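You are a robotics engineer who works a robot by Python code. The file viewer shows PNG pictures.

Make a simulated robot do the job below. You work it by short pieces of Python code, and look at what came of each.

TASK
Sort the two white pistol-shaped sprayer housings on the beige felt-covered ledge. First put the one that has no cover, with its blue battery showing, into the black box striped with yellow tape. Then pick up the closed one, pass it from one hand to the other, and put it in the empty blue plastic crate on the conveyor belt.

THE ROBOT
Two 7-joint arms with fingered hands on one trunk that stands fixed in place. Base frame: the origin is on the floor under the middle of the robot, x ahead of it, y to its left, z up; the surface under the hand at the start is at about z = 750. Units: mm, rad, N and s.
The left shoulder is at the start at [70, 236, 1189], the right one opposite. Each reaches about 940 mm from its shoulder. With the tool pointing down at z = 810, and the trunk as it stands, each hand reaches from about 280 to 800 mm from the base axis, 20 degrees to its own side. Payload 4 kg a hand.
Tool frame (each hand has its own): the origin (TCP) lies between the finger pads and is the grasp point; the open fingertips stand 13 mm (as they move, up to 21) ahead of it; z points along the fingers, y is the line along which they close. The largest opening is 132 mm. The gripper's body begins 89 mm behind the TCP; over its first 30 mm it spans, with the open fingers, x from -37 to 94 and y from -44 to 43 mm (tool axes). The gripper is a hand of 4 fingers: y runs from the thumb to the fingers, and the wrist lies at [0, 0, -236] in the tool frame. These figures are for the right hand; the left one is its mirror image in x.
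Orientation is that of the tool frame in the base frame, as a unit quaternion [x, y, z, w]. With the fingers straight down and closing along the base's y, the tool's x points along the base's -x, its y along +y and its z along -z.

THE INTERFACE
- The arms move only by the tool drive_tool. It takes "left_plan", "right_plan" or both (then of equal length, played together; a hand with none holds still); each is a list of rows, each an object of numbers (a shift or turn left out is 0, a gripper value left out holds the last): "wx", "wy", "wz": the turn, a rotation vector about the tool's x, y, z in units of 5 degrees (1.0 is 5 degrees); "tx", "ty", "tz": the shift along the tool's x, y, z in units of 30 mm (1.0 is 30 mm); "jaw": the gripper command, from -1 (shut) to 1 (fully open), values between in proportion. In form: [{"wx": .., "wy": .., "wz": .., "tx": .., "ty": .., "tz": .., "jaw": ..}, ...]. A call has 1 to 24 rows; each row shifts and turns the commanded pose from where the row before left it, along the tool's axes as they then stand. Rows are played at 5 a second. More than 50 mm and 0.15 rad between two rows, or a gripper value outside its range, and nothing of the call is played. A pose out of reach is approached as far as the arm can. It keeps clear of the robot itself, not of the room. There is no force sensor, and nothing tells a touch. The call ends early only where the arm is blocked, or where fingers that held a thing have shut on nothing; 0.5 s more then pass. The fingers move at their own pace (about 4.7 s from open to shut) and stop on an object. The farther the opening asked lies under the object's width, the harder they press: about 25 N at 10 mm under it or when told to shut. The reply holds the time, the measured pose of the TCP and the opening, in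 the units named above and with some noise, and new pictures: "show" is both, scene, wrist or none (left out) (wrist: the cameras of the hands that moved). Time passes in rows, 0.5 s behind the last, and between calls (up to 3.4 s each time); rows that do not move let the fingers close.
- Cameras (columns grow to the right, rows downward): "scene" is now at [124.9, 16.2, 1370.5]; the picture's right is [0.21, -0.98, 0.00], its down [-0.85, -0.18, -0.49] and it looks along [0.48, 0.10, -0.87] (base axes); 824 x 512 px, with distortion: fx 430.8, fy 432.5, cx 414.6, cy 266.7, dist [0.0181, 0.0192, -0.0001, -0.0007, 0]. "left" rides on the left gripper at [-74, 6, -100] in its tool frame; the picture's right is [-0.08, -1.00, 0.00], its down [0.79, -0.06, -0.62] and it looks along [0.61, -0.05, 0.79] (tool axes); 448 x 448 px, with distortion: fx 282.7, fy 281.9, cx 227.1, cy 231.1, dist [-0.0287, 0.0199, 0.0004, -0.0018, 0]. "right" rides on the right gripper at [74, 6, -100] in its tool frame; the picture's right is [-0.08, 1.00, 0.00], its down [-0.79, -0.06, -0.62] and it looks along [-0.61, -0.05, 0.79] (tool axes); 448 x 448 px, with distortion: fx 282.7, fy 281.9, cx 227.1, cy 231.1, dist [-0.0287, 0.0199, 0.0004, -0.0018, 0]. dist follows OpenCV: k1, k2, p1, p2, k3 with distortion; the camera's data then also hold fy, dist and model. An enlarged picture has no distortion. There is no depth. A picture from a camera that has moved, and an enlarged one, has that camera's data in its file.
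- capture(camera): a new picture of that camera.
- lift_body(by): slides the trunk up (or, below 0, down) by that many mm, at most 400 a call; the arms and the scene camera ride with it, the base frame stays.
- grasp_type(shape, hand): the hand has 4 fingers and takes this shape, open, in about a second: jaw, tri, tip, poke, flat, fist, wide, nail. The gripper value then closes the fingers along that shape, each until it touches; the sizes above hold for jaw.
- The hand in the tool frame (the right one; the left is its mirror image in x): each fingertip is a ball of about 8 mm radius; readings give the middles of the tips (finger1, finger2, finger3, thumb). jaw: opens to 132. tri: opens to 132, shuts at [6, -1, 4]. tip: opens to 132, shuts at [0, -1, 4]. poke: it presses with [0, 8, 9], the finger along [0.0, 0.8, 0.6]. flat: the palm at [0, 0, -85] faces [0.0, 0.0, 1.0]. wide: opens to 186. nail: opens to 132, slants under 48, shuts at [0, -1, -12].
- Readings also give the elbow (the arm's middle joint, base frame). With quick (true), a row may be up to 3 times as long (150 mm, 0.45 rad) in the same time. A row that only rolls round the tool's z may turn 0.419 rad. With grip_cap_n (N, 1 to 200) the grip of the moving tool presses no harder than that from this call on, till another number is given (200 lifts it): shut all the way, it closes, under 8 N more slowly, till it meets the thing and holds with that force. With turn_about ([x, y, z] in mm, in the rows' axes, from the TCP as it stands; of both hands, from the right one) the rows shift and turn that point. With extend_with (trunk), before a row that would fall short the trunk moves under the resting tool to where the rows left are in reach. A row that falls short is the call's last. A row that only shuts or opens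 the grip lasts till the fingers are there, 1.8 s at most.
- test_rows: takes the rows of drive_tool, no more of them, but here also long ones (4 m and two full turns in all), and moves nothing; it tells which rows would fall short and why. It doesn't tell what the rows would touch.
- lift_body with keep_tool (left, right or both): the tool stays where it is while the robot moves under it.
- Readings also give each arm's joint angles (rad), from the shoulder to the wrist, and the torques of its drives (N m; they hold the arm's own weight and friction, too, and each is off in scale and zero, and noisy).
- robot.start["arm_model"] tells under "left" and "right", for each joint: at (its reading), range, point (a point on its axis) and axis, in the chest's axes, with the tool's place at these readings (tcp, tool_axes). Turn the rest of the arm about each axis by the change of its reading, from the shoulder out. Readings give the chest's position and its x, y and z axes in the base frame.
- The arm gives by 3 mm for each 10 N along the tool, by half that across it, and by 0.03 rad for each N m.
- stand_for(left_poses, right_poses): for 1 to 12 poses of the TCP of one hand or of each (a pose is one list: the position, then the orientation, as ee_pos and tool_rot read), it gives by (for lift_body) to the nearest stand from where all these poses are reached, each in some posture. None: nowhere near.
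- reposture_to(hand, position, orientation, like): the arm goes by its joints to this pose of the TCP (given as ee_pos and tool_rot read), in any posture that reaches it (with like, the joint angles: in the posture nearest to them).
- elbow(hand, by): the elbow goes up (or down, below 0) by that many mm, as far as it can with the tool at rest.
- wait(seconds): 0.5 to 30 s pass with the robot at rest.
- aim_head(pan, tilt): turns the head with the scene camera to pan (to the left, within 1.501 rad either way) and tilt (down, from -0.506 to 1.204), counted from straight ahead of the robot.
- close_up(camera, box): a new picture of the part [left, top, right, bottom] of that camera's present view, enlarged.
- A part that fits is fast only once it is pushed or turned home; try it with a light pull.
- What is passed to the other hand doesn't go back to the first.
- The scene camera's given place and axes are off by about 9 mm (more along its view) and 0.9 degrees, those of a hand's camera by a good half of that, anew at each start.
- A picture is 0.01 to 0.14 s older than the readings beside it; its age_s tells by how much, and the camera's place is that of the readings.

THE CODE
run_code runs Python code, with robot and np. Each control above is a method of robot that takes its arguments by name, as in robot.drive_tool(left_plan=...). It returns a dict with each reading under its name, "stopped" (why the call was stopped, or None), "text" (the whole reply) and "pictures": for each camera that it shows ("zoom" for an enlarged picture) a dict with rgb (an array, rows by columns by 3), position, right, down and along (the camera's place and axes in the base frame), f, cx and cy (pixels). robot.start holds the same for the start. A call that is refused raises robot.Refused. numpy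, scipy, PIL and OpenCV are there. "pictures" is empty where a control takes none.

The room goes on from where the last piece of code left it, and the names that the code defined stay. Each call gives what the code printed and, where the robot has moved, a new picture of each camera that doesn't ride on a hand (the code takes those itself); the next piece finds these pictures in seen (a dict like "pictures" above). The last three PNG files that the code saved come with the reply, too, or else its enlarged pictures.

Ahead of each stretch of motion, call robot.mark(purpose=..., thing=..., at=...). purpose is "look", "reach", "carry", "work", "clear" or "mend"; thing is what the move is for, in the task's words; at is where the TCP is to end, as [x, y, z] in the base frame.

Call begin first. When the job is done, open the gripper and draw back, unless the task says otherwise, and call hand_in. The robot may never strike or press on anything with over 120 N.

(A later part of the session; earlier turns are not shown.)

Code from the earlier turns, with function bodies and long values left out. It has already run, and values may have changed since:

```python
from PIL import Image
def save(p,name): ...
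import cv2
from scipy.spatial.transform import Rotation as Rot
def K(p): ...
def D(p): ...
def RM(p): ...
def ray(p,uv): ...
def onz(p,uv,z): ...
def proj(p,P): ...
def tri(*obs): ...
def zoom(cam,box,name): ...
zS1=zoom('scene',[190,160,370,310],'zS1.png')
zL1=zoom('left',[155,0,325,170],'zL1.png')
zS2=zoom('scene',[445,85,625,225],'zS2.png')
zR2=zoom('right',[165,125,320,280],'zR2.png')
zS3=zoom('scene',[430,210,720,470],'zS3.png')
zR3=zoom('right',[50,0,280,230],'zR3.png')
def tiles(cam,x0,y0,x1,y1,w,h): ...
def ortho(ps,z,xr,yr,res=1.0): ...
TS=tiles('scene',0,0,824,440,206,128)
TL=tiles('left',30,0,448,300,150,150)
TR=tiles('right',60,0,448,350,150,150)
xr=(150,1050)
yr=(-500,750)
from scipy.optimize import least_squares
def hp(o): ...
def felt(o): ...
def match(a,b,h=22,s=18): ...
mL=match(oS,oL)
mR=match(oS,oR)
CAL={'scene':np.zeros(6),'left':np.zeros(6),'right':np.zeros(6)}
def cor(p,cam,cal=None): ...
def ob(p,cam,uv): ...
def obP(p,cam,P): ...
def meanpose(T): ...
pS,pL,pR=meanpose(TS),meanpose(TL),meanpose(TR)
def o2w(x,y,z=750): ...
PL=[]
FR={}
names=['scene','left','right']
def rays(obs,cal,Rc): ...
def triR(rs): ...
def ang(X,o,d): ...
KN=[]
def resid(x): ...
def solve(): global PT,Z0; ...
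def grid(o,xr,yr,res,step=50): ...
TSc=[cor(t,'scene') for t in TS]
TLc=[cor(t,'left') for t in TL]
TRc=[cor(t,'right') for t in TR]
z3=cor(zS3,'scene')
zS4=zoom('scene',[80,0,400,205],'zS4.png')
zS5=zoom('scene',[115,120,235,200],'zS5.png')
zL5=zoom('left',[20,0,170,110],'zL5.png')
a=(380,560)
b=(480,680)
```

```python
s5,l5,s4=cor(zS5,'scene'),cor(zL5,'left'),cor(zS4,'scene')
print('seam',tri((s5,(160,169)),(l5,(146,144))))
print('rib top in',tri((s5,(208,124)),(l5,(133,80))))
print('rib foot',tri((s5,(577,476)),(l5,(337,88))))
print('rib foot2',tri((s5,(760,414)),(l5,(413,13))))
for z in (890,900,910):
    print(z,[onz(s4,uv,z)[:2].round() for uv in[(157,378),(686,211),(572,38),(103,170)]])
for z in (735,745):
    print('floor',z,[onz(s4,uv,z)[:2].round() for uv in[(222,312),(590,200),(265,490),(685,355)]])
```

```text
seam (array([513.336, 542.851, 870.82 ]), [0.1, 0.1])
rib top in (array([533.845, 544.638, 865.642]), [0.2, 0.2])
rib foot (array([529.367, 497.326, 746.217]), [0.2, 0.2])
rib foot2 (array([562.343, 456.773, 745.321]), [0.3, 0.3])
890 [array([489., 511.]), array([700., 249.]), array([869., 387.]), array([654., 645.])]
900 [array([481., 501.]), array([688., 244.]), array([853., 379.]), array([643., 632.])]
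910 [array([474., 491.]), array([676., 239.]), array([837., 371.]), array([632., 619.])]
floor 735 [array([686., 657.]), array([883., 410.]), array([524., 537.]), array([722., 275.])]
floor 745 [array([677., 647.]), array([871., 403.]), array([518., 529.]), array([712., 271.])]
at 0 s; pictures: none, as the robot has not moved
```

```python
AM=robot.start['arm_model']
ST=robot.start
def fk(h,q,chest=None):
    m=AM[h];R=np.eye(3);t=np.zeros(3);pts=[];axs=[]
    for i in range(7):
        a=np.array(m['axis'][i]);a=a/np.linalg.norm(a);p=np.array(m['point'][i])
        pts.append(R@p+t);axs.append(R@a)
        Ri=cv2.Rodrigues(a*(q[i]-m['at'][i]))[0]
        t=R@(p-Ri@p)+t;R=R@Ri
    c=np.array(chest if chest is not None else ST['chest position']);CA=np.array(ST['chest axes']).T
    return CA@(R@np.array(m['tcp'])+t)+c,CA@R@np.array(m['tool_axes']).T,np.array(pts)@CA.T+c,np.array(axs)@CA.T
def ik(h,P,Rt,q0,chest=None,it=60,mid=0.0):
    q=np.array(q0,float);rg=np.array(AM[h]['range'])
    for k in range(it):
        p,R,pts,ax=fk(h,q,chest)
        e=np.r_[(P-p)/300,Rot.from_matrix(Rt@R.T).as_rotvec()]
        if np.linalg.norm(e)<5e-4 and k>2:break
        J=np.vstack([np.cross(ax,p-pts).T/300,ax.T])
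        W=np.ones(7)
        for _ in range(3):
            Jw=J*W;Ji=Jw.T@np.linalg.inv(Jw@Jw.T+1e-3*np.eye(6));dq=Ji@e
            if mid and k<3:
                g=np.clip(.4-(q-rg[:,0]),0,1)-np.clip(.4-(rg[:,1]-q),0,1);dq+=W*(np.eye(7)-Ji@Jw)@(W*g)*mid
            bad=((q+dq<rg[:,0])|(q+dq>rg[:,1]))&(W>0)
            if not bad.any():break
            W[bad]=0
        dq*=min(1,.3/max(1e-9,abs(dq).max()));q=np.clip(q+dq,rg[:,0],rg[:,1])
    return q,np.linalg.norm(e)*300
Zv=np.array([0,0,1.])
def frame(y,z):
    z=np.array(z,float);z/=np.linalg.norm(z);y=np.array(y,float);y=y-z*(y@z);y/=np.linalg.norm(y);return np.array([np.cross(y,z),y,z]).T
def uv(a):
    a=np.radians(a);return np.array([np.cos(a),np.sin(a),0]),np.array([np.sin(a),-np.cos(a),0])
def pose7(P,R): return [float(x) for x in np.r_[P,Rot.from_matrix(R).as_quat()]]
sn=lambda d:np.sin(np.radians(d));cs=lambda d:np.cos(np.radians(d))
d=PT['o butt hole front']-PT['o butt hole rear'];aO=np.degrees(np.arctan2(d[1],d[0]))
d=PT['c mid']-PT['c rear']+PT['c butt front']-PT['c butt rear'];aC=np.degrees(np.arctan2(d[1],d[0]))
uO,vO=uv(aO);uC,vC=uv(aC);print(aO,aC)
for n in PT:
    if n[0]=='o':d=PT[n]-PT['o rear hole'];print(n,round(d@uO,1),round(d@vO,1))
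    if n[0]=='c':d=PT[n]-PT['c rear'];print(n,round(d@uC,1),round(d@vC,1))
G1=PT['o rear hole']+107*uO+9.5*vO;G1[2]=770;R1=frame(-vO,-Zv)
G2=PT['c rear']+108*uC+18*vC;G2[2]=780;R2=frame(-vC,-Zv*cs(20)-uC*sn(20))
BX=np.array([505,-250,438.])
CR=np.array([665,506,775.]);RC=frame([-.627,.779,0],-Zv*cs(12)+np.array([.779,.627,0])*sn(12))
for nm,kw in [('g1',dict(right_poses=[pose7(G1,R1)])),('g2',dict(right_poses=[pose7(G2,R2)])),('box',dict(right_poses=[pose7(BX,R1)])),('crate',dict(left_poses=[pose7(CR,RC)])),('lbox',dict(left_poses=[pose7(BX+[0,40,0],R1)])),('all',dict(right_poses=[pose7(G1,R1),pose7(G2,R2),pose7(BX,R1)],left_poses=[pose7(CR,RC)]*3))]:
    try: print(nm,robot.stand_for(**kw)['text'])
    except Exception as e: print(nm,e)
```

```text
-146.20301122443573 -115.9736516309347
o rear hole 0.0 0.0
o grip hole 9.7 50.2
o butt hole rear 5.9 146.8
o butt hole front 71.1 146.8
o nose hole 178.2 20.0
o button 85.6 -0.4
o tube tip 148.2 130.1
c rear 0.0 0.0
c mid 86.3 -0.0
c nose 178.7 18.9
c grip 10.8 50.8
c butt rear 6.6 146.8
c butt front 72.0 146.8
c tube tip 149.4 128.8
g1 by: None
g2 by: -100.0
box by: -200.0
crate by: -100.0
lbox by: None
all by: None
at 0 s; pictures: scene
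```

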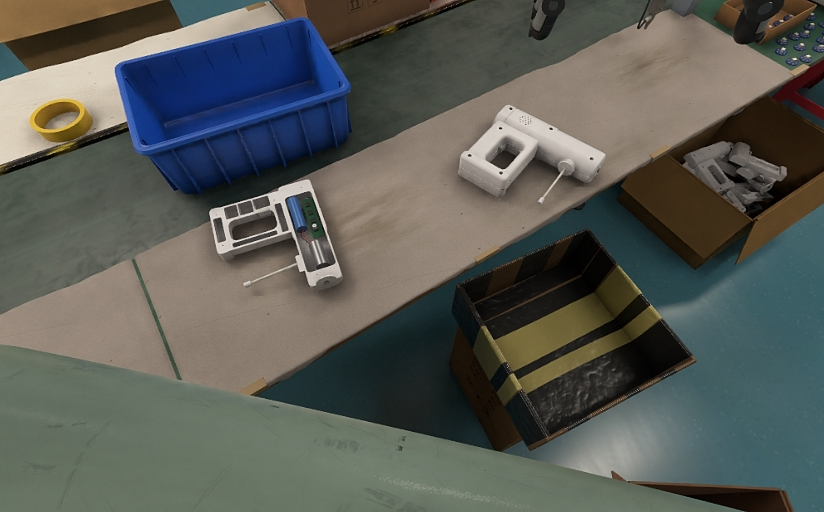

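```python
def sf(h,*ps):
    try: return robot.stand_for(**{h+'_poses':[pose7(*p) for p in ps]})['by']
    except Exception as e: return str(e)
print('right g1')
for t,s in[(10,0),(20,0),(0,10),(0,15),(10,10),(15,10),(15,15),(20,20)]:
    print(t,s,sf('right',(G1,frame(-vO,-Zv-uO*np.tan(np.radians(t))+vO*np.tan(np.radians(s))))))
GA=PT['o rear hole']+38.5*uO+58*vO;GA[2]=770
for s in (10,20,30): print('a',s,sf('right',(GA,frame(-uO,-Zv*cs(s)+vO*sn(s)))))
print('left box')
for P in([505,-210],[470,-170],[450,-160],[480,-130],[430,-190]):
    P=np.array(P+[438.]);d=P-[70,236,0];d[2]=0;d/=np.linalg.norm(d)
    print(P,[(t,sf('left',(P,frame(np.cross(Zv,d),-Zv*cs(t)+d*sn(t))))) for t in(0,10,15,20,30)])
```

```text
right g1
10 0 None
20 0 -100.0
0 10 None
0 15 None
10 10 -200.0
15 10 -200.0
15 15 -200.0
20 20 -100.0
a 10 None
a 20 None
a 30 None
left box
[ 505. -210.  438.] [(0, None), (10, -300.0), (15, None), (20, None), (30, -500.0)]
[ 470. -170.  438.] [(0, None), (10, None), (15, -400.0), (20, -400.0), (30, -200.0)]
[ 450. -160.  438.] [(0, None), (10, None), (15, -400.0), (20, -200.0), (30, -200.0)]
[ 480. -130.  438.] [(0, None), (10, -100.0), (15, -400.0), (20, -200.0), (30, -200.0)]
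[ 430. -190.  438.] [(0, None), (10, -600.0), (15, -600.0), (20, -400.0), (30, -200.0)]
at 0 s; pictures: scene
```

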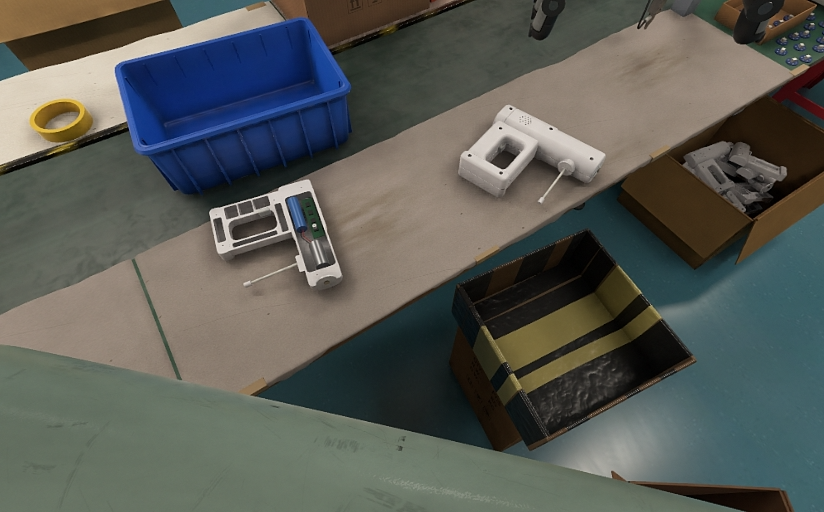

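```python
rng=np.random.default_rng(0)
def sols(h,P,R,dz,n=40):
    rg=np.array(AM[h]['range']);ch=np.array([3.7,.5,1187+dz]);out=[]
    for _ in range(n):
        q,e=ik(h,P,R,rng.uniform(rg[:,0],rg[:,1]),ch)
        if e<.5: out.append(q)
    out.sort(key=lambda q:fk(h,q,ch)[2][3][2])
    return out,ch
def show(h,P,R,dz,k=5):
    out,ch=sols(h,P,R,dz);print(h,P.round(),dz,len(out))
    for i in sorted(set(np.linspace(0,len(out)-1,k).astype(int))) if out else []:
        q=out[i];pts=fk(h,q,ch)[2];print('   ',q.round(2),'el',pts[3].round(),'j5',pts[4].round(),'w',pts[5].round())
for dz in(-100,-200):
    show('right',G1,R1,dz)
    show('right',G1,frame(-vO,-Zv-uO*.176+vO*.176),dz)
P=np.array([500,-200,438.]);d=P-[70,236,0];d[2]=0;d/=np.linalg.norm(d)
for dz,t in((-200,25),(-300,15),(-300,25),(-400,0),(-400,15)):
    show('left',P,frame(np.cross(Zv,d),-Zv*cs(t)+d*sn(t)),dz)
show('right',BX,R1,-200)
show('right',G2,R2,-200)
show('left',CR,RC,-200)
```

```text
right [469. 264. 770.] -100 0
right [469. 264. 770.] -100 2
    [ 1.61 -0.36 -1.68  1.09 -1.24  0.07 -2.27] el [ 384.  -84. 1097.] j5 [ 449.  190. 1075.] w [458. 208. 999.]
    [ 1.78 -0.38 -1.9   1.17 -1.01  0.28 -2.1 ] el [ 377.  -79. 1141.] j5 [ 433.  188. 1071.] w [458. 208. 999.]
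right [469. 264. 770.] -200 0
right [469. 264. 770.] -200 2
    [ 2.11 -0.38 -1.98  1.26 -0.84  0.57 -1.9 ] el [ 344.  -81. 1137.] j5 [ 414.  181. 1059.] w [458. 208. 999.]
    [ 2.12 -0.38 -2.    1.26 -0.82  0.57 -1.89] el [ 343.  -80. 1139.] j5 [ 414.  180. 1059.] w [458. 208. 999.]
left [ 500. -200.  438.] -200 6
    [ 0.29 -0.23 -0.79  1.24 -0.1  -1.16  1.7 ] el [187. 136. 674.] j5 [382. -67. 650.] w [ 430. -129.  652.]
    [ 0.36 -0.18 -0.84  1.23 -0.27 -1.14  1.93] el [207. 150. 678.] j5 [396. -58. 654.] w [ 430. -129.  652.]
    [ 0.18 -0.37 -0.66  1.22  0.3  -1.14  1.16] el [151.  93. 679.] j5 [358. -97. 654.] w [ 430. -129.  652.]
    [ 0.18 -0.37 -0.66  1.22  0.31 -1.14  1.16] el [151.  92. 679.] j5 [358. -97. 655.] w [ 430. -129.  652.]
    [ 1.15 -0.15 -1.91  1.15 -0.73 -0.46 -2.77] el [375. 155. 839.] j5 [440. -93. 721.] w [ 430. -129.  652.]
left [ 500. -200.  438.] -300 4
    [ 0.38 -0.38 -0.8   1.3   0.49 -1.58  1.16] el [206.  84. 604.] j5 [ 386. -129.  647.] w [ 457. -156.  666.]
    [ 0.47 -0.36 -0.59  1.24 -0.85 -1.55  2.3 ] el [236.  96. 614.] j5 [454. -79. 653.] w [ 457. -156.  666.]
    [ 0.52 -0.36 -0.58  1.18 -1.04 -1.52  2.5 ] el [251.  96. 624.] j5 [469. -79. 658.] w [ 457. -156.  666.]
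    [ 1.24 -0.21 -1.6   1.12 -1.21 -0.43 -2.71] el [385. 132. 778.] j5 [ 474. -132.  739.] w [ 457. -156.  666.]
left [ 500. -200.  438.] -300 10
    [ 0.26 -0.3  -0.77  1.48  0.21 -1.43  1.37] el [175. 113. 578.] j5 [367. -87. 630.] w [ 430. -129.  652.]
    [ 0.24 -0.36 -0.78  1.45  0.58 -1.4   1.01] el [167.  92. 584.] j5 [ 355. -111.  636.] w [ 430. -129.  652.]
    [ 0.45 -0.21 -0.74  1.4  -0.84 -1.36  2.42] el [236. 143. 594.] j5 [434. -51. 646.] w [ 430. -129.  652.]
    [ 1.19 -0.07 -1.62  1.36 -1.04 -0.59 -2.72] el [389. 180. 757.] j5 [450. -93. 719.] w [ 430. -129.  652.]
    [ 1.69 -0.3  -2.28  1.44 -0.6  -0.17 -2.16] el [395. 111. 904.] j5 [ 419. -108.  727.] w [ 430. -129.  652.]
left [ 500. -200.  438.] -400 0
left [ 500. -200.  438.] -400 1
    [ 2.02 -0.39 -2.29  1.44 -0.59  0.27 -1.98] el [360.  81. 904.] j5 [ 424. -135.  734.] w [ 457. -156.  666.]
right [ 505. -250.  438.] -200 6
    [ 0.13  0.02 -0.02  1.6   0.16 -1.74  0.84] el [ 147. -244.  647.] j5 [ 428. -239.  661.] w [ 505. -250.  674.]
    [ 0.2   0.11 -0.25  1.53  0.88 -1.77  0.33] el [ 169. -267.  654.] j5 [ 444. -203.  659.] w [ 505. -250.  674.]
    [ 0.25 -0.12  0.39  1.48 -1.12 -1.8   1.74] el [ 185. -205.  659.] j5 [ 449. -302.  656.] w [ 505. -250.  674.]
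    [ 1.52  0.56 -2.32  1.54 -0.79 -0.02 -2.74] el [ 375. -402.  951.] j5 [ 506. -251.  753.] w [ 505. -250.  674.]
    [ 1.6   0.49 -2.49  1.56 -0.67  0.03 -2.66] el [ 386. -383.  971.] j5 [ 503. -249.  753.] w [ 505. -250.  674.]
right [ 749. -110.  780.] -200 4
    [ 1.35 -0.19 -0.07  0.52  1.33 -1.89 -0.62] el [ 409. -169.  942.] j5 [ 680. -112.  994.] w [ 713. -183. 1002.]
    [ 1.42 -0.22  0.07  0.39  1.4  -1.75 -0.73] el [ 411. -163.  969.] j5 [ 685. -110. 1006.] w [ 713. -183. 1002.]
    [ 1.49  0.03  0.12  0.19 -1.44 -1.37  1.86] el [ 419. -249.  991.] j5 [ 700. -260.  992.] w [ 713. -183. 1002.]
    [ 1.66 -0.19  0.76  0.07  1.42 -1.1  -0.83] el [ 412. -192. 1039.] j5 [ 687. -129. 1053.] w [ 713. -183. 1002.]
left [665. 506. 775.] -200 3
    [ 1.96  0.74 -2.1   0.94 -1.39  0.23 -2.29] el [ 330.  450. 1076.] j5 [ 612.  448. 1078.] w [ 627.  475. 1006.]
    [-1.07  2.44  0.76  1.02 -1.23  0.4  -2.18] el [ 327.  442. 1102.] j5 [ 607.  437. 1072.] w [ 627.  475. 1006.]
    [-0.99  2.5   0.53  1.08 -1.06  0.53 -2.05] el [ 325.  430. 1124.] j5 [ 601.  431. 1065.] w [ 627.  475. 1006.]
at 0 s; pictures: none, as the robot has not moved
```

```python
tn=lambda d:np.tan(np.radians(d))
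def RG1(t,s):
    y=-vO*cs(s)-Zv*sn(s);z0=-Zv*cs(s)+vO*sn(s)
    return frame(y,z0*cs(t)-uO*sn(t))
from scipy.optimize import minimize
def best(h,P,R,q0,dz):
    ch=np.array([3.7,.5,1187+dz]);rg=np.array(AM[h]['range'])
    def ce(x):
        p,Rr,_,_=fk(h,x[:7],ch);return np.r_[(P-p)/300,Rot.from_matrix(R@Rr.T).as_rotvec()]
    s=minimize(lambda x:-x[7],np.r_[q0,0],method='SLSQP',constraints=[dict(type='eq',fun=ce),dict(type='ineq',fun=lambda x:np.r_[x[:7]-rg[:,0]-x[7],rg[:,1]-x[:7]-x[7]])],options=dict(maxiter=40))
    return s.x[:7],s.x[7],np.linalg.norm(ce(s.x))
for t,s in[(0,0),(12,4),(15,0),(15,5),(18,0),(18,5),(20,5)]:
    print(t,s,sf('right',(G1,RG1(t,s))),[(dz,round(best('right',G1,RG1(t,s),[1.8,-.3,-1.9,1.2,-1,.3,-2.1],dz)[1],3)) for dz in(0,-100,-150,-200,-250)])
def row(P0,R0,P1,R1,jaw=None):
    t=R0.T@(P1-P0)/30;w=Rot.from_matrix(R0.T@R1).as_rotvec()/np.radians(5)
    r=dict(tx=t[0],ty=t[1],tz=t[2],wx=w[0],wy=w[1],wz=w[2]);r={k:float(v) for k,v in r.items()}
    if jaw is not None:r['jaw']=float(jaw)
    return r
```

```text
0 0 None [(0, np.float64(-0.387)), (-100, np.float64(-0.315)), (-150, np.float64(-0.293)), (-200, np.float64(-0.274)), (-250, np.float64(-0.257))]
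12 4 -100.0 [(0, np.float64(-0.025)), (-100, np.float64(-0.014)), (-150, np.float64(-0.012)), (-200, np.float64(-0.012)), (-250, np.float64(-0.015))]
15 0 None [(0, np.float64(-0.034)), (-100, np.float64(-0.034)), (-150, np.float64(-0.033)), (-200, np.float64(-0.032)), (-250, np.float64(-0.034))]
15 5 -200.0 [(0, np.float64(0.034)), (-100, np.float64(0.037)), (-150, np.float64(0.038)), (-200, np.float64(0.039)), (-250, np.float64(0.038))]
18 0 -200.0 [(0, np.float64(0.008)), (-100, np.float64(-0.001)), (-150, np.float64(-0.001)), (-200, np.float64(0.001)), (-250, np.float64(0.002))]
18 5 -100.0 [(0, np.float64(0.073)), (-100, np.float64(0.069)), (-150, np.float64(0.069)), (-200, np.float64(0.07)), (-250, np.float64(0.072))]
20 5 -100.0 [(0, np.float64(0.097)), (-100, np.float64(0.088)), (-150, np.float64(0.087)), (-200, np.float64(0.089)), (-250, np.float64(0.091))]
at 0 s; pictures: scene
```

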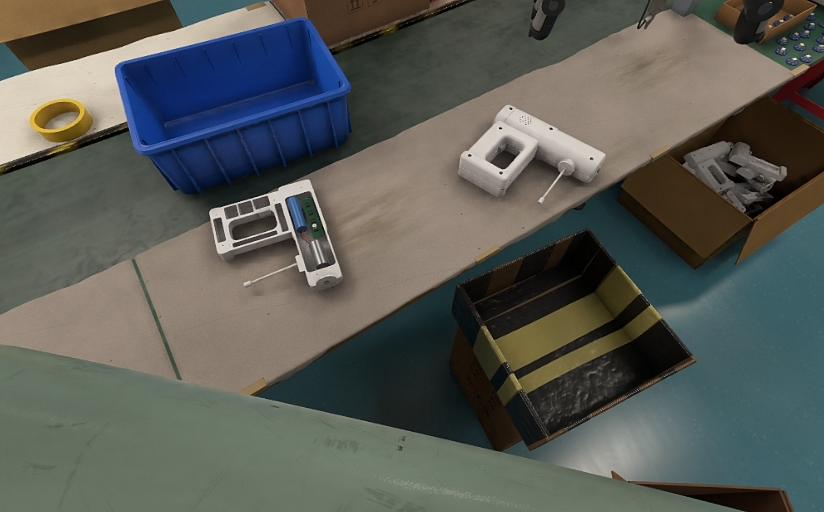

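```python
from scipy.spatial.transform import Slerp
Rz=lambda d:Rot.from_euler('z',d,degrees=True).as_matrix()
Ry=lambda d:Rot.from_euler('y',d,degrees=True).as_matrix()
Rx=lambda d:Rot.from_euler('x',d,degrees=True).as_matrix()
def slerp(Ra,Rb,f): return Ra@Rot.from_rotvec(Rot.from_matrix(Ra.T@Rb).as_rotvec()*f).as_matrix()
def sim(h,q,way,dz,pr=True):
    ch=np.array([3.7,.5,1187+dz]);rg=np.array(AM[h]['range'])
    for (Pa,Ra),(Pb,Rb) in zip(way[:-1],way[1:]):
        n=int(max(np.linalg.norm(Pb-Pa)/30,Rot.from_matrix(Ra.T@Rb).magnitude()/.1))+1;me=0
        for k in range(1,n+1):
            q,e=ik(h,Pa+(Pb-Pa)*k/n,slerp(Ra,Rb,k/n),q,ch,mid=.15);me=max(me,e)
        pts=fk(h,q,ch)[2]
        if pr:print(Pb.round(),q.round(2),'m',np.minimum(q-rg[:,0],rg[:,1]-q).min().round(2),'e',round(me,1),'el',pts[3].round(),'j5',pts[4].round(),'w',pts[5].round())
    return q
# object frame columns: (v,u,w)
def OF(u,v): return np.array([v,u,np.cross(v,u)]).T
ev,eu,ew=np.eye(3)
gR=(110*eu+9.5*ev+5*ew,frame(-ev,-ew*cs(20)-eu*sn(20)))
gL=(38.5*eu+72*ev-5*ew,frame(-eu,ew*cs(12)+ev*sn(12)))
def mul(A,Bb): return (A[0]+A[1]@Bb[0],A[1]@Bb[1])
def inv(A): return (-A[1].T@A[0],A[1].T)
TC=(np.r_[PT['c rear'][:2],775.3],OF(uC,vC))
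TO=(PT['o rear hole'].copy(),OF(uO,vO))
TH=(np.array([400,60,1080.]),Rz(-10)@Ry(10)@OF(np.array([1.,0,0]),np.array([0,0,-1.])))
cu=np.array([.627,-.779,0]);cv_=np.array([.779,.627,0])
TK=(np.array([699,464,772.])-92*cu-69.5*cv_,OF(cu,cv_))
RD=frame([0,1,0],[0,0,-1]);R1=RG1(16,5)
up=lambda T,d:(T[0]+Zv*d,T[1])
back=lambda T,d:(T[0]-T[1][:,2]*d,T[1])
for dz in(-200,):
    RB=Rz(-90)@R1
    wr=[(np.array([478,-78,1173.+dz]),RD),(np.array([470,40,930.]),Rz(100)@RD),(G1+[-20,-30,90],R1),(G1,R1),(G1+[-10,-20,70],R1),(np.array([490,-240,840.]),RB),(BX,RB),(np.array([490,-240,840.]),Rz(-130)@R1),(np.array([600,-180,880.]),Rz(-240)@R1),back(mul(TC,gR),90),mul(TC,gR),back(mul(TC,gR),100),mul(TH,gR),back(mul(TH,gR),120)]
    sim('right',ST['right_joint angles'],wr,dz)
    wl=[(np.array([494,352,1173.+dz]),RD),(np.array([450,480,1030.]),slerp(RD,mul(TH,gL)[1],.3)),back(mul(TH,gL),120),mul(TH,gL),(mul(TK,gL)[0]+[-40,-60,190],mul(TK,gL)[1]),up(mul(TK,gL),140),mul(TK,gL)]
    print();sim('left',ST['left_joint angles'],wl,dz)
```

```text
[470.  40. 930.] [ 2.62 -0.03 -2.19  1.62 -0.84  1.02 -0.04] m 0.34 e 0.1 el [ 258. -199. 1279.] j5 [ 404.   31. 1207.] w [ 470.   40. 1166.]
[449. 234. 860.] [ 2.56 -0.33 -2.11  1.55 -0.46  0.65 -1.52] m 0.07 e 0.0 el [ 259.  -98. 1246.] j5 [ 357.  141. 1133.] w [ 406.  181. 1086.]
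[469. 264. 770.] [ 2.19 -0.4  -2.    1.37 -0.8   0.44 -1.77] m 0.0 e 0.0 el [ 329.  -74. 1156.] j5 [ 383.  184. 1056.] w [426. 211. 996.]
[459. 244. 840.] [ 2.3  -0.3  -1.9   1.43 -0.89  0.52 -1.79] m 0.1 e 0.0 el [ 318. -104. 1195.] j5 [ 368.  163. 1122.] w [ 416.  191. 1066.]
[ 490. -240.  840.] [ 2.53  0.58 -2.28  2.14 -1.23  0.34 -0.79] m 0.24 e 0.0 el [ 260. -407. 1225.] j5 [ 396. -178. 1131.] w [ 437. -197. 1066.]
[ 505. -250.  438.] [ 1.47  0.53 -2.28  1.68 -0.9  -0.45 -1.01] m 0.29 e 0.0 el [ 377. -392.  935.] j5 [ 467. -207.  742.] w [ 452. -207.  664.]
[ 490. -240.  840.] [ 2.44  0.45 -2.26  1.96 -1.36  0.49 -0.21] m 0.1 e 0.0 el [ 294. -364. 1222.] j5 [ 439. -142. 1127.] w [ 477. -173. 1066.]
[ 600. -180.  880.] [ 2.25  0.09 -2.55  1.07 -1.41  1.21  1.08] m 0.02 e 19.6 el [ 358. -249. 1184.] j5 [ 612. -135. 1143.] w [ 646. -193. 1103.]
[ 742. -143.  865.] [ 1.99  0.15 -2.18  0.64 -1.23  0.88  2.64] m 0.24 e 19.0 el [ 394. -263. 1113.] j5 [ 663. -184. 1144.] w [ 707. -216. 1087.]
[ 756. -116.  780.] [ 1.84  0.13 -2.11  0.64 -1.12  0.75  2.71] m 0.29 e 0.0 el [ 410. -254. 1065.] j5 [ 677. -166. 1064.] w [ 720. -188. 1002.]
[ 741. -147.  874.] [ 2.02  0.15 -2.21  0.65 -1.22  0.91  2.66] m 0.25 e 0.0 el [ 392. -264. 1120.] j5 [ 660. -185. 1151.] w [ 705. -219. 1096.]
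[ 504.   37. 1052.] [ 1.59  0.85 -1.46  1.84  0.01  0.75  1.85] m 0.67 e 0.0 el [ 323. -477.  995.] j5 [ 501. -261. 1028.] w [ 544. -196. 1038.]
[ 524.  -82. 1044.] [ 1.56  1.04 -1.45  1.75  0.03  1.03  1.86] m 0.77 e 0.0 el [ 272. -520.  989.] j5 [ 505. -364. 1019.] w [ 564. -314. 1030.]

[ 450.  480. 1030.] [-0.25  2.56  0.01  1.45 -1.44  1.29 -2.65] m 0.01 e 91.1 el [ 171.  427. 1260.] j5 [ 450.  460. 1246.] w [ 451.  526. 1203.]
[ 451.  175. 1027.] [-1.    1.85  1.19  1.87 -0.2   1.25  0.16] m 0.15 e 386.0 el [ 179.  561. 1044.] j5 [ 431.  440. 1082.] w [ 499.  401. 1075.]
[ 426.   61. 1002.] [-0.96  2.    1.04  2.08  0.05  0.92  0.29] m 0.19 e 0.0 el [ 219.  539. 1072.] j5 [ 424.  347. 1054.] w [ 475.  287. 1051.]
[627. 447. 967.] [-0.63  2.54  0.63  1.2  -1.41  0.59 -2.12] m 0.03 e 37.2 el [ 266.  418. 1210.] j5 [ 542.  372. 1244.] w [ 570.  421. 1189.]
[667. 507. 917.] [-0.86  2.54  0.69  0.89 -1.41  0.54 -2.33] m 0.03 e 17.5 el [ 311.  417. 1162.] j5 [ 590.  428. 1199.] w [ 609.  476. 1140.]
[667. 507. 777.] [-1.04  2.48  0.66  1.02 -1.17  0.46 -2.14] m 0.09 e 8.9 el [ 328.  435. 1111.] j5 [ 607.  434. 1071.] w [ 629.  476. 1008.]
at 0 s; pictures: none, as the robot has not moved
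```

```python
robot.mark(purpose='look',thing='blue plastic crate and the free space beside it',at=[494,352,1172])
r=robot.aim_head(pan=0.8,tilt=0.65);ST=r
S1=r['pictures']['scene']
print(r['text'])
zS6=zoom('scene',[280,190,580,390],'zS6.png')
```

```text
time_s: 1.4
left_ee_pos: [494.1, 352.6, 1172.3]
left_tool_rot: [0.0, 1.0, -0.002, -0.001]
left_opening: 132.0
left_shape: jaw
left_fingertips: [[-22.9, 74.3, 5.8], [0.3, 73.6, 5.1], [23.1, 74.1, 4.4], [-0.2, -76.3, 3.7]]
left_joint angles: [-0.354, 2.555, 0.539, 1.637, -1.438, 0.892, -2.552]
left_joint torques: [15.37, 8.37, 4.85, -5.59, 0.18, -0.28, -0.05]
left_elbow: [199.0, 413.3, 1457.9]
right_ee_pos: [477.9, -77.8, 1173.0]
right_tool_rot: [0.0, 1.0, -0.001, -0.001]
right_opening: 132.0
right_shape: jaw
right_fingertips: [[23.3, 74.3, 5.2], [-0.3, 73.8, 6.0], [-23.1, 73.9, 5.7], [0.2, -75.0, 4.1]]
right_joint angles: [2.508, 0.288, -1.96, 1.644, -1.461, 0.878, 1.222]
right_joint torques: [14.92, 0.3, 7.85, -5.63, 0.05, 0.23, -0.3]
right_elbow: [281.2, -305.7, 1455.1]
trunk travel left (down, up): [-668.0, 272.0]
chest position: [3.7, 0.5, 1187.0]
chest axes: [[1.0, 0.0, -0.0031], [0.0, 1.0, -0.0009], [0.0031, 0.0009, 1.0]]
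head pan, tilt: [0.799, 0.648]
at 1 s; pictures: scene, zS6.png
```

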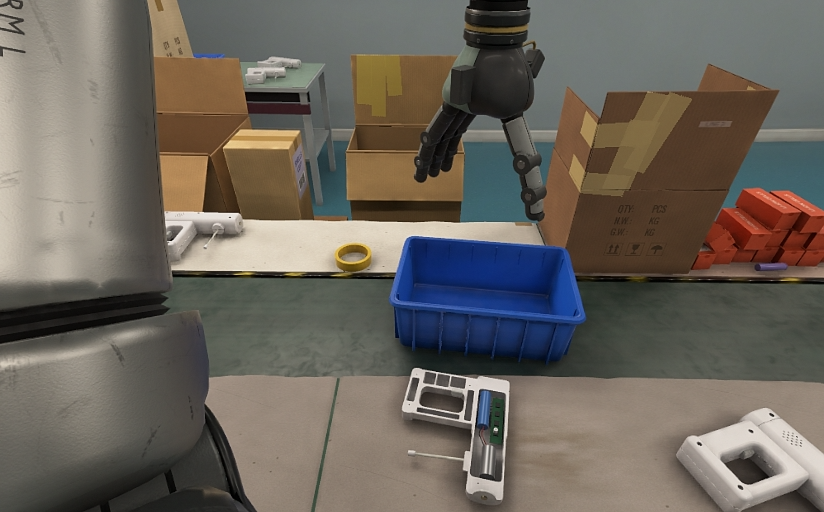

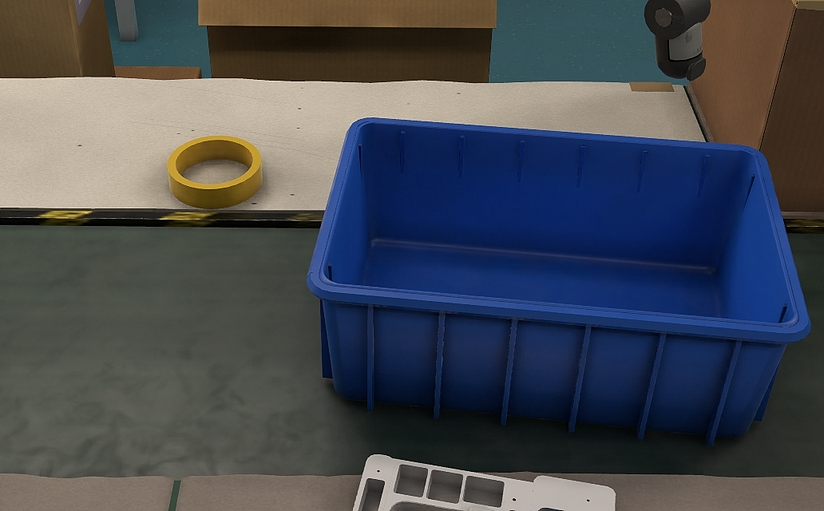

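```python
s6=cor(zS6,'scene')
print([onz(s6,p,872)[:2].round() for p in[(303,288),(814,329),(762,144),(353,116)]])
print([onz(s4,p,872)[:2].round() for p in[(157,378),(686,211),(572,38),(103,170)]])
print('rib feet',[onz(s6,p,745.5)[:2].round(1) for p in[(370,410),(437,417),(504,424),(572,431),(641,438),(711,445)]])
zH=zoom('scene',[370,10,590,230],'zH.png')
WL=(np.array([430,400,1040.]),mul(TH,gL)[1])
ch0=np.array([3.7,.5,1187.])
qW,e=ik('left',WL[0]+Zv*200,WL[1],[1.6,1.2,-1.5,1.4,0,1.3,0],ch0);print(qW,e)
q0=np.array(ST['left_joint angles'])
for f in np.linspace(0,1,9):
    p,R,pts,_=fk('left',q0+(qW-q0)*f);print(p.round(),R[:,2].round(2),pts[3].round(),pts[5].round())
wl=[WL,back(mul(TH,gL),120),mul(TH,gL),(mul(TK,gL)[0]+[-40,-60,190],mul(TK,gL)[1]),up(mul(TK,gL),140),mul(TK,gL)]
sim('left',qW,wl,-200)
```

```text
[array([499., 533.]), array([725., 258.]), array([903., 401.]), array([680., 674.])]
[array([503., 530.]), array([722., 257.]), array([897., 400.]), array([674., 668.])]
rib feet [array([532.7, 498.4]), array([565.4, 457. ]), array([597.7, 416.1]), array([630.2, 375.2]), array([662.9, 334.2]), array([695.7, 293.3])]
[ 2.046  1.453 -1.926  1.404  0.456  1.891  0.726] 0.01325499390013775
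[ 491.  351. 1173.] [-0. -0. -1.] [ 199.  414. 1458.] [ 491.  351. 1410.]
[ 484.  417. 1224.] [ 0.22 -0.24 -0.95] [ 115.  460. 1450.] [ 433.  473. 1448.]
[ 464.  472. 1256.] [ 0.41 -0.46 -0.79] [  46.  500. 1412.] [ 367.  580. 1442.]
[ 441.  507. 1266.] [ 0.52 -0.65 -0.56] [   2.  534. 1354.] [ 319.  661. 1398.]
[ 427.  519. 1262.] [ 0.51 -0.8  -0.31] [ -10.  559. 1290.] [ 307.  708. 1335.]
[ 424.  506. 1251.] [ 0.39 -0.91 -0.11] [   8.  575. 1234.] [ 332.  722. 1278.]
[ 427.  474. 1244.] [ 0.19 -0.98 -0.01] [  47.  583. 1198.] [ 382.  706. 1247.]
[ 430.  434. 1241.] [-0.03 -1.   -0.05] [  94.  583. 1190.] [ 437.  670. 1251.]
[ 430.  400. 1240.] [-0.21 -0.96 -0.2 ] [ 137.  576. 1210.] [ 479.  626. 1289.]
[ 451.  175. 1027.] [ 2.42  1.24 -2.35  1.87  0.12  1.25  0.33] m 0.21 e 12.7 el [ 175.  557. 1072.] j5 [ 433.  443. 1069.] w [ 499.  401. 1075.]
[ 426.   61. 1002.] [ 2.25  1.12 -2.21  2.08  0.12  0.92  0.31] m 0.36 e 0.0 el [ 217.  536. 1083.] j5 [ 424.  347. 1053.] w [ 475.  287. 1051.]
[627. 447. 967.] [ 2.45  0.51 -2.56  1.04 -1.46  0.69 -2.22] m 0.0 e 34.2 el [ 290.  388. 1211.] j5 [ 568.  361. 1249.] w [ 589.  416. 1198.]
[667. 507. 917.] [ 2.19  0.48 -2.55  0.65 -1.46  0.7  -2.46] m 0.01 e 1.7 el [ 343.  379. 1150.] j5 [ 618.  418. 1199.] w [ 627.  476. 1147.]
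[667. 507. 777.] [ 2.04  0.7  -2.32  0.97 -1.27  0.37 -2.22] m 0.19 e 0.1 el [ 330.  441. 1096.] j5 [ 611.  440. 1075.] w [ 629.  476. 1008.]
at 1 s; pictures: zH.png
```

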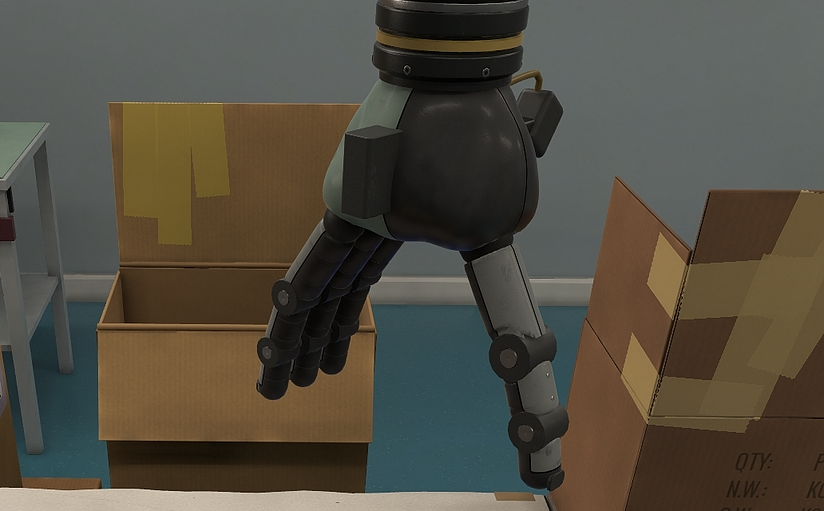

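```python
RB=Rz(-60)@R1
keys=[('right','g1',(G1,R1),[2.1,-.35,-2,1.3,-.8,.4,-1.8]),('right','g1up',(G1+[-5,-10,70],R1),[2.1,-.35,-2,1.3,-.8,.4,-1.8]),('right','box',(BX,RB),[1.47,.53,-2.28,1.68,-.9,-.45,-1.5]),('right','g2',mul(TC,gR),[1.84,.13,-2.11,.64,-1.12,.75,2.7]),('right','g2up',back(mul(TC,gR),90),[1.84,.13,-2.11,.64,-1.12,.75,2.7]),('left','cr',mul(TK,gL),[2.04,.7,-2.32,.97,-1.27,.37,-2.2]),('left','crup',up(mul(TK,gL),150),[2.04,.7,-2.32,.97,-1.27,.37,-2.2])]
for h,n,T,q in keys:
    print(n,[(dz,round(float(b[1]),2),round(float(b[0][3]),2),round(float(b[2]),3)) for dz in(-80,-120,-160,-200) for b in[best(h,T[0],T[1],q,dz)]])
```

```text
g1 [(-80, 0.05, 1.15, 0.0), (-120, 0.05, 1.19, 0.0), (-160, 0.05, 1.22, 0.0), (-200, 0.05, 1.24, 0.0)]
g1up [(-80, 0.08, 1.28, 0.0), (-120, 0.08, 1.3, 0.0), (-160, 0.09, 1.3, 0.0), (-200, 0.09, 1.29, 0.0)]
box [(-80, 0.81, 1.38, 0.0), (-120, 0.78, 1.51, 0.0), (-160, 0.7, 1.63, 0.0), (-200, 0.63, 1.74, 0.0)]
g2 [(-80, 0.39, 0.56, 0.0), (-120, 0.36, 0.61, 0.0), (-160, 0.34, 0.62, 0.0), (-200, 0.32, 0.61, 0.0)]
g2up [(-80, 0.33, 0.79, 0.0), (-120, 0.31, 0.78, 0.0), (-160, 0.3, 0.75, 0.0), (-200, 0.3, 0.69, 0.0)]
cr [(-80, 0.35, 0.99, 0.0), (-120, 0.3, 1.01, 0.0), (-160, 0.26, 1.01, 0.0), (-200, 0.21, 0.98, 0.0)]
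crup [(-80, 0.18, 0.95, 0.0), (-120, 0.13, 0.88, 0.0), (-160, 0.06, 0.77, 0.0), (-200, -0.05, 0.51, 0.0)]
at 1 s; pictures: none, as the robot has not moved
```

```python
for h,n,T,q in keys:
    print(n,[(dz,round(float(b[1]),2),round(float(b[0][3]),2),round(float(b[2]),3)) for dz in(0,-40) for b in[best(h,T[0],T[1],q,dz)]])
def cur(h,r=None):
    r=r or ST;return (np.array(r[h+'_ee_pos'],float),Rot.from_quat(r[h+'_tool_rot']).as_matrix())
def longrows(way): return [row(*a,*b) for a,b in zip(way[:-1],way[1:])]
wr=[cur('right'),cur('right'),(np.array([470,40,1000.]),Rz(100)@RD),(G1+[-10,-20,80],R1),(G1,R1),(G1+[-10,-20,70],R1),(np.array([490,-240,840.]),RB),(BX,RB),(np.array([490,-240,840.]),Rz(-130)@R1),(np.array([600,-180,880.]),Rz(-240)@frame(-vO,-Zv)),back(mul(TC,gR),90),mul(TC,gR),back(mul(TC,gR),100),mul(TH,gR),back(mul(TH,gR),120)]
rr=longrows(wr)
lr=[row(*cur('left'),np.array([450,520,1150.]),cur('left')[1])]+[{'tx':0}]*(len(rr)-1)
t=robot.test_rows(left_plan=lr,right_plan=rr);print(t['text']);print({k:v for k,v in t.items() if k!='text'})
```

```text
g1 [(0, 0.05, 1.02, 0.0), (-40, 0.05, 1.09, 0.0)]
g1up [(0, 0.08, 1.2, 0.0), (-40, 0.08, 1.25, 0.0)]
box [(0, 0.74, 1.04, 0.0), (-40, 0.77, 1.22, 0.0)]
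g2 [(0, 0.36, 0.39, 0.0), (-40, 0.43, 0.46, 0.0)]
g2up [(0, 0.38, 0.75, 0.0), (-40, 0.35, 0.78, 0.0)]
cr [(0, 0.44, 0.88, 0.0), (-40, 0.4, 0.95, 0.0)]
crup [(0, 0.27, 1.01, 0.0), (-40, 0.22, 0.99, 0.0)]
every row is in reach
left fingertips at the last pose, as now bent (base frame): [[472.0, 592.0, 1147.0], [449.0, 592.0, 1147.0], [426.0, 592.0, 1147.0], [449.0, 442.0, 1148.0]]
right fingertips at the last pose, as now bent (base frame): [[513.0, -85.0, 1122.0], [535.0, -81.0, 1119.0], [558.0, -77.0, 1115.0], [510.0, -77.0, 972.0]]
{'stopped': None, 'every row is in reach': '', 'left fingertips at the last pose, as now bent (base frame)': [[472.0, 592.0, 1147.0], [449.0, 592.0, 1147.0], [426.0, 592.0, 1147.0], [449.0, 442.0, 1148.0]], 'right fingertips at the last pose, as now bent (base frame)': [[513.0, -85.0, 1122.0], [535.0, -81.0, 1119.0], [558.0, -77.0, 1115.0], [510.0, -77.0, 972.0]], 'pictures': {}}
at 1 s; pictures: scene
```

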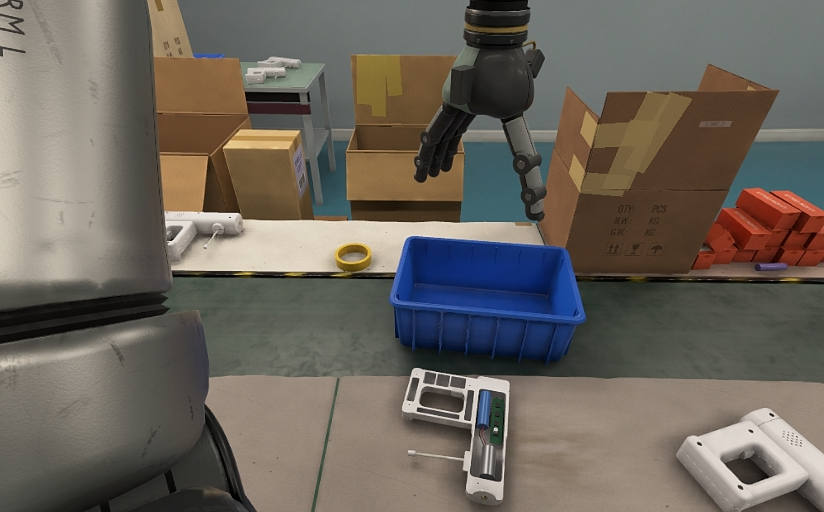

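```python
TH=(np.array([400,60,1110.]),Rz(-10)@Ry(10)@OF(np.array([1.,0,0]),np.array([0,0,-1.])))
HL=mul(TH,gL);KL=mul(TK,gL)
WL=(np.array([440,420,1120.]),HL[1])
wr=[cur('right'),(np.array([470,40,1000.]),Rz(100)@RD),(G1+[-10,-20,80],R1),(G1,R1),(G1+[-10,-20,70],R1),(np.array([490,-240,840.]),RB),(BX,RB),(np.array([490,-240,840.]),Rz(-130)@R1),(np.array([600,-180,880.]),Rz(-240)@frame(-vO,-Zv)),back(mul(TC,gR),90),mul(TC,gR),back(mul(TC,gR),100),mul(TH,gR),mul(TH,gR),back(mul(TH,gR),120)]
wl=[cur('left'),(np.array([465,410,1150.]),slerp(RD,HL[1],.5))]+[WL]*10+[back(HL,120),HL,HL,(KL[0]+[-40,-60,190],KL[1]),up(KL,140),KL,up(KL,160)]
wr=wr+[wr[-1]]*(len(wl)-len(wr))
t=robot.test_rows(left_plan=longrows(wl),right_plan=longrows(wr));print(t['text'])
sim('left',ST['left_joint angles'],[wl[0],wl[1]]+wl[11:],0)
```

```text
left hand would fall short: row 1, 2, 3, 4, 5, 6, 17, 18 (row 1: joint 2, 5 at its end (1 is at the shoulder); short by 61.0 mm and 0.908 rad; another posture of the arm reaches the last pose; with extend_with the robot looks for a place from which the rows are in reach)
left fingertips at the last pose, as now bent (base frame): [[639.0, 579.0, 939.0], [621.0, 565.0, 935.0], [604.0, 551.0, 930.0], [715.0, 448.0, 935.0]]
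right fingertips at the last pose, as now bent (base frame): [[513.0, -85.0, 1152.0], [535.0, -81.0, 1149.0], [558.0, -77.0, 1145.0], [510.0, -77.0, 1002.0]]
[ 465.  410. 1150.] [-0.5   2.56  0.09  1.43 -1.44  1.42 -2.49] m 0.01 e 77.5 el [ 236.  425. 1428.] j5 [ 510.  443. 1361.] w [ 505.  507. 1317.]
[ 440.  420. 1120.] [-0.56  2.56 -0.2   1.58 -1.44  1.42 -2.49] m 0.01 e 309.1 el [ 249.  432. 1412.] j5 [ 478.  494. 1260.] w [ 451.  559. 1226.]
[ 451.  175. 1057.] [-1.08  1.9   0.78  1.88 -0.06  1.17 -0.18] m 0.07 e 322.2 el [ 199.  556. 1231.] j5 [ 438.  440. 1137.] w [ 499.  401. 1105.]
[ 426.   61. 1032.] [-1.11  2.14  0.66  2.04  0.25  0.83 -0.06] m 0.04 e 0.0 el [ 263.  517. 1255.] j5 [ 430.  346. 1105.] w [ 475.  287. 1081.]
[ 426.   61. 1032.] [-1.09  2.15  0.63  2.04  0.28  0.83 -0.05] m 0.06 e 0.0 el [ 265.  515. 1260.] j5 [ 430.  347. 1104.] w [ 475.  287. 1081.]
[627. 447. 967.] [-0.8   2.53  0.37  1.46 -0.9   0.47 -1.76] m 0.04 e 0.0 el [ 299.  426. 1368.] j5 [ 555.  381. 1260.] w [ 589.  416. 1198.]
[667. 507. 917.] [-1.04  2.53  0.38  1.14 -0.83  0.54 -1.9 ] m 0.03 e 0.0 el [ 336.  424. 1311.] j5 [ 597.  434. 1206.] w [ 629.  476. 1148.]
[667. 507. 777.] [-1.15  2.52  0.21  1.29 -0.45  0.34 -1.67] m 0.0 e 36.8 el [ 344.  432. 1276.] j5 [ 557.  451. 1092.] w [ 591.  478. 1027.]
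[667. 507. 937.] [-0.98  2.56  0.32  1.15 -0.8   0.59 -1.87] m 0.01 e 22.7 el [ 333.  418. 1326.] j5 [ 595.  432. 1224.] w [ 629.  476. 1168.]
at 1 s; pictures: scene
```

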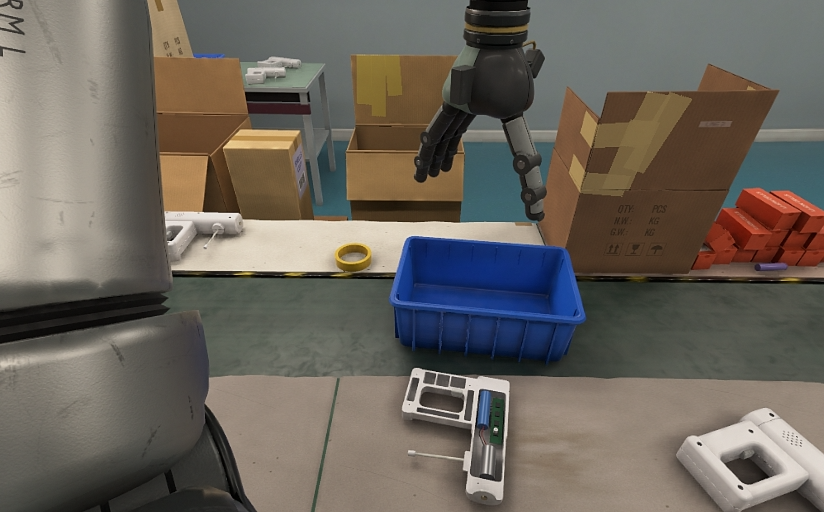

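```python
WL=(np.array([460,380,1120.]),HL[1])
for seed in ([1.2,1.1,-1.3,1.4,0,1.5,0.2],[1.7,1.2,-1.8,1.4,0,1.5,0.2]):
    qW,e=ik('left',*WL,seed);print(qW,e)
    for f in np.linspace(0,1,7):
        p,R,pts,_=fk('left',q0+(qW-q0)*f);print(p.round(),R[:,2].round(2),pts[3].round(),pts[5].round())
    sim('left',qW,[WL,back(HL,120),HL,(KL[0]+[-40,-60,190],KL[1]),up(KL,140),KL],0)
```

```text
[ 2.037  1.365 -2.31   1.386  0.585  1.784  0.467] 0.012158698795980034
[ 491.  351. 1173.] [-0. -0. -1.] [ 199.  414. 1458.] [ 491.  351. 1410.]
[ 477.  459. 1216.] [ 0.28 -0.3  -0.91] [  90.  479. 1436.] [ 411.  531. 1432.]
[ 449.  528. 1212.] [ 0.49 -0.57 -0.66] [  18.  531. 1364.] [ 334.  664. 1367.]
[ 441.  538. 1175.] [ 0.52 -0.79 -0.34] [   2.  566. 1275.] [ 318.  724. 1255.]
[ 454.  494. 1141.] [ 0.35 -0.93 -0.09] [  38.  582. 1205.] [ 370.  714. 1162.]
[ 465.  426. 1125.] [ 0.07 -1.   -0.03] [ 103.  582. 1181.] [ 449.  661. 1132.]
[ 460.  380. 1120.] [-0.21 -0.96 -0.2 ] [ 163.  570. 1210.] [ 509.  606. 1169.]
[ 451.  175. 1057.] [ 2.06  1.24 -2.36  1.88 -0.06  1.17 -0.18] m 0.21 e 30.2 el [ 199.  556. 1231.] j5 [ 438.  440. 1137.] w [ 499.  401. 1105.]
[ 426.   61. 1032.] [ 1.84  1.09 -2.19  2.05  0.01  0.84 -0.15] m 0.37 e 0.0 el [ 250.  532. 1219.] j5 [ 431.  345. 1110.] w [ 475.  287. 1081.]
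[627. 447. 967.] [ 2.21  0.76 -2.44  1.39 -1.18  0.31 -1.91] m 0.13 e 0.0 el [ 299.  458. 1326.] j5 [ 565.  386. 1267.] w [ 589.  416. 1198.]
[667. 507. 917.] [ 1.97  0.72 -2.38  1.03 -1.13  0.35 -2.13] m 0.19 e 0.0 el [ 333.  447. 1274.] j5 [ 609.  442. 1215.] w [ 629.  476. 1148.]
[667. 507. 777.] [ 1.64  0.71 -2.23  0.91 -0.97  0.23 -2.14] m 0.33 e 0.0 el [ 350.  442. 1187.] j5 [ 611.  450. 1080.] w [ 629.  476. 1008.]
[ 2.239  1.348 -2.523  1.408  0.408  1.762  0.278] 0.009673851421105852
[ 491.  351. 1173.] [-0. -0. -1.] [ 199.  414. 1458.] [ 491.  351. 1410.]
[ 465.  471. 1215.] [ 0.28 -0.29 -0.91] [  82.  481. 1435.] [ 400.  540. 1431.]
[ 432.  541. 1199.] [ 0.49 -0.57 -0.66] [   7.  533. 1357.] [ 316.  675. 1355.]
[ 431.  542. 1153.] [ 0.52 -0.79 -0.33] [  -5.  567. 1263.] [ 307.  728. 1230.]
[ 453.  486. 1119.] [ 0.35 -0.93 -0.08] [  40.  582. 1195.] [ 372.  707. 1138.]
[ 468.  414. 1113.] [ 0.05 -1.   -0.03] [ 108.  582. 1183.] [ 456.  650. 1119.]
[ 460.  380. 1120.] [-0.21 -0.96 -0.2 ] [ 160.  570. 1226.] [ 509.  606. 1168.]
[ 451.  175. 1057.] [ 2.12  1.22 -2.45  1.88  0.02  1.17 -0.14] m 0.12 e 40.6 el [ 202.  554. 1239.] j5 [ 437.  441. 1134.] w [ 499.  401. 1105.]
[ 426.   61. 1032.] [ 1.87  1.09 -2.22  2.05  0.04  0.84 -0.14] m 0.34 e 0.0 el [ 251.  531. 1222.] j5 [ 430.  345. 1109.] w [ 475.  287. 1081.]
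[627. 447. 967.] [ 2.21  0.76 -2.44  1.39 -1.18  0.31 -1.91] m 0.13 e 0.0 el [ 299.  458. 1326.] j5 [ 565.  386. 1266.] w [ 589.  416. 1198.]
[667. 507. 917.] [ 1.97  0.72 -2.38  1.03 -1.13  0.35 -2.13] m 0.19 e 0.0 el [ 333.  447. 1274.] j5 [ 609.  442. 1215.] w [ 629.  476. 1148.]
[667. 507. 777.] [ 1.64  0.71 -2.23  0.91 -0.97  0.23 -2.14] m 0.33 e 0.0 el [ 350.  442. 1187.] j5 [ 611.  450. 1080.] w [ 629.  476. 1008.]
at 1 s; pictures: none, as the robot has not moved
```

```python
def rep(r,hs=('left','right')):
    print('t',r['time_s'],'stopped',r['stopped'],'chest',r.get('chest position'))
    for h in hs:
        print(h,r[h+'_ee_pos'],r[h+'_tool_rot'],'open',r[h+'_opening']);print('   tips',r[h+'_fingertips']);print('   q',r[h+'_joint angles'],'tau',r[h+'_joint torques'],'el',r[h+'_elbow'])
robot.mark(purpose='clear',thing='left hand, out of the way of the housing with no cover and ready for the pass',at=[float(x) for x in WL[0]])
p=pose7(*WL)
ST=robot.reposture_to(hand='left',position=p[:3],orientation=p[3:],like=[1.6,1.25,-1.7,1.4,0.3,1.7,0.3]);rep(ST)
```

```text
t 7.4 stopped None chest [3.8, 1.6, 1189.3]
left [460.4, 380.1, 1118.8] [-0.539, 0.559, -0.35, -0.524] open 132.1
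   tips [[-22.9, 74.3, 5.8], [0.3, 73.6, 5.1], [23.1, 74.1, 4.4], [-0.2, -76.3, 3.7]]
   q [1.923, 1.375, -2.189, 1.388, 0.712, 1.792, 0.599] tau [14.24, -4.45, 8.48, -0.56, 0.86, -0.66, 0.01] el [164.2, 572.7, 1200.7]
right [477.8, -77.9, 1173.2] [0.0, 1.0, -0.001, -0.001] open 132.0
   tips [[23.3, 74.3, 5.2], [-0.3, 73.8, 6.0], [-23.1, 73.9, 5.7], [0.2, -75.0, 4.1]]
   q [2.508, 0.291, -1.958, 1.646, -1.464, 0.876, 1.22] tau [14.81, 0.71, 7.79, -5.47, 0.03, 0.25, -0.27] el [281.6, -308.0, 1452.3]
at 7 s; pictures: scene
```

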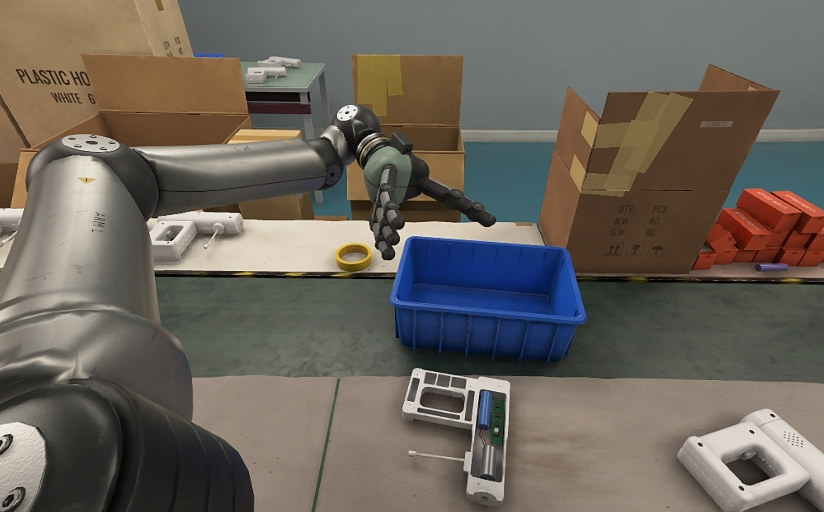

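```python
from math import comb
def bez(ps):
    ps=[np.array(p,float) for p in ps];n=len(ps)-1
    return lambda s:sum(comb(n,i)*s**i*(1-s)**(n-i)*p for i,p in enumerate(ps))
def sample(f,vmax=40,wmax=.13,ramp=(2.5,3.5),n=None):
    ss=np.linspace(0,1,401);T=[f(s) for s in ss]
    d=np.array([max(np.linalg.norm(b[0]-a[0])/vmax,Rot.from_matrix(a[1].T@b[1]).magnitude()/wmax,1e-9) for a,b in zip(T[:-1],T[1:])])
    c=np.r_[0,np.cumsum(d)]
    m=1
    while True:
        k=np.arange(m);v=np.minimum(1,np.minimum((k+1)/ramp[0],(m-k)/ramp[1]))
        if (n is None and v.sum()>=c[-1]) or m==n:break
        m+=1
    return [f(s) for s in np.interp(np.cumsum(v)/v.sum()*c[-1],c,ss)]
J=lambda o:o/66-1
def mkrows(T0,Ts,jaw=None):
    Ts=[T0]+Ts
    return [row(*a,*b,jaw=(jaw[i] if isinstance(jaw,list) else jaw)) for i,(a,b) in enumerate(zip(Ts[:-1],Ts[1:]))]
def stat(rows): return len(rows),max(30*np.linalg.norm([r['tx'],r['ty'],r['tz']]) for r in rows).round(1),max(np.radians(5)*np.linalg.norm([r['wx'],r['wy'],r['wz']]) for r in rows).round(3)
def yawpath(Ra,Rb,deg):
    Re=Rz(-deg)@Rb
    return lambda s:Rz(deg*s)@slerp(Ra,Re,s)
T0=cur('right');PG=(G1+[-12,-14,75],R1)
pb=bez([T0[0],[470,40,1020],PG[0]+[-5,-25,70],PG[0]]);rb=yawpath(T0[1],R1,213)
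Ts=sample(lambda s:(pb(s),rb(s)),n=24,ramp=(2,3))
rows=mkrows(T0,Ts,J(84));print(stat(rows))
try: t=robot.test_rows(right_plan=rows);print(t['text'])
except Exception as e: print(e)
if 'every row' in t['text']:
    robot.mark(purpose='reach',thing='sprayer housing with no cover',at=[float(x) for x in G1])
    ST=robot.drive_tool(right_plan=rows,quick=True,show='wrist');rep(ST,['right']);print(PG[0],Rot.from_matrix(cur('right')[1].T@R1).as_rotvec(degrees=True))
    R1p=ST['pictures']['right'];Image.fromarray(R1p['rgb']).resize((896,896),Image.LANCZOS).save('R1.png')
```

```text
(24, np.float64(25.8), np.float64(0.166))
right hand would fall short: row 12 (row 12: the arm would meet the robot's body; short by 11.0 mm and 0.087 rad; another posture of the arm reaches the last pose; with extend_with the robot looks for a place from which the rows are in reach)
right fingertips at the last pose, as now bent (base frame): [[517.0, 199.0, 842.0], [499.0, 188.0, 835.0], [480.0, 176.0, 829.0], [416.0, 311.0, 849.0]]
at 7 s; pictures: scene
```

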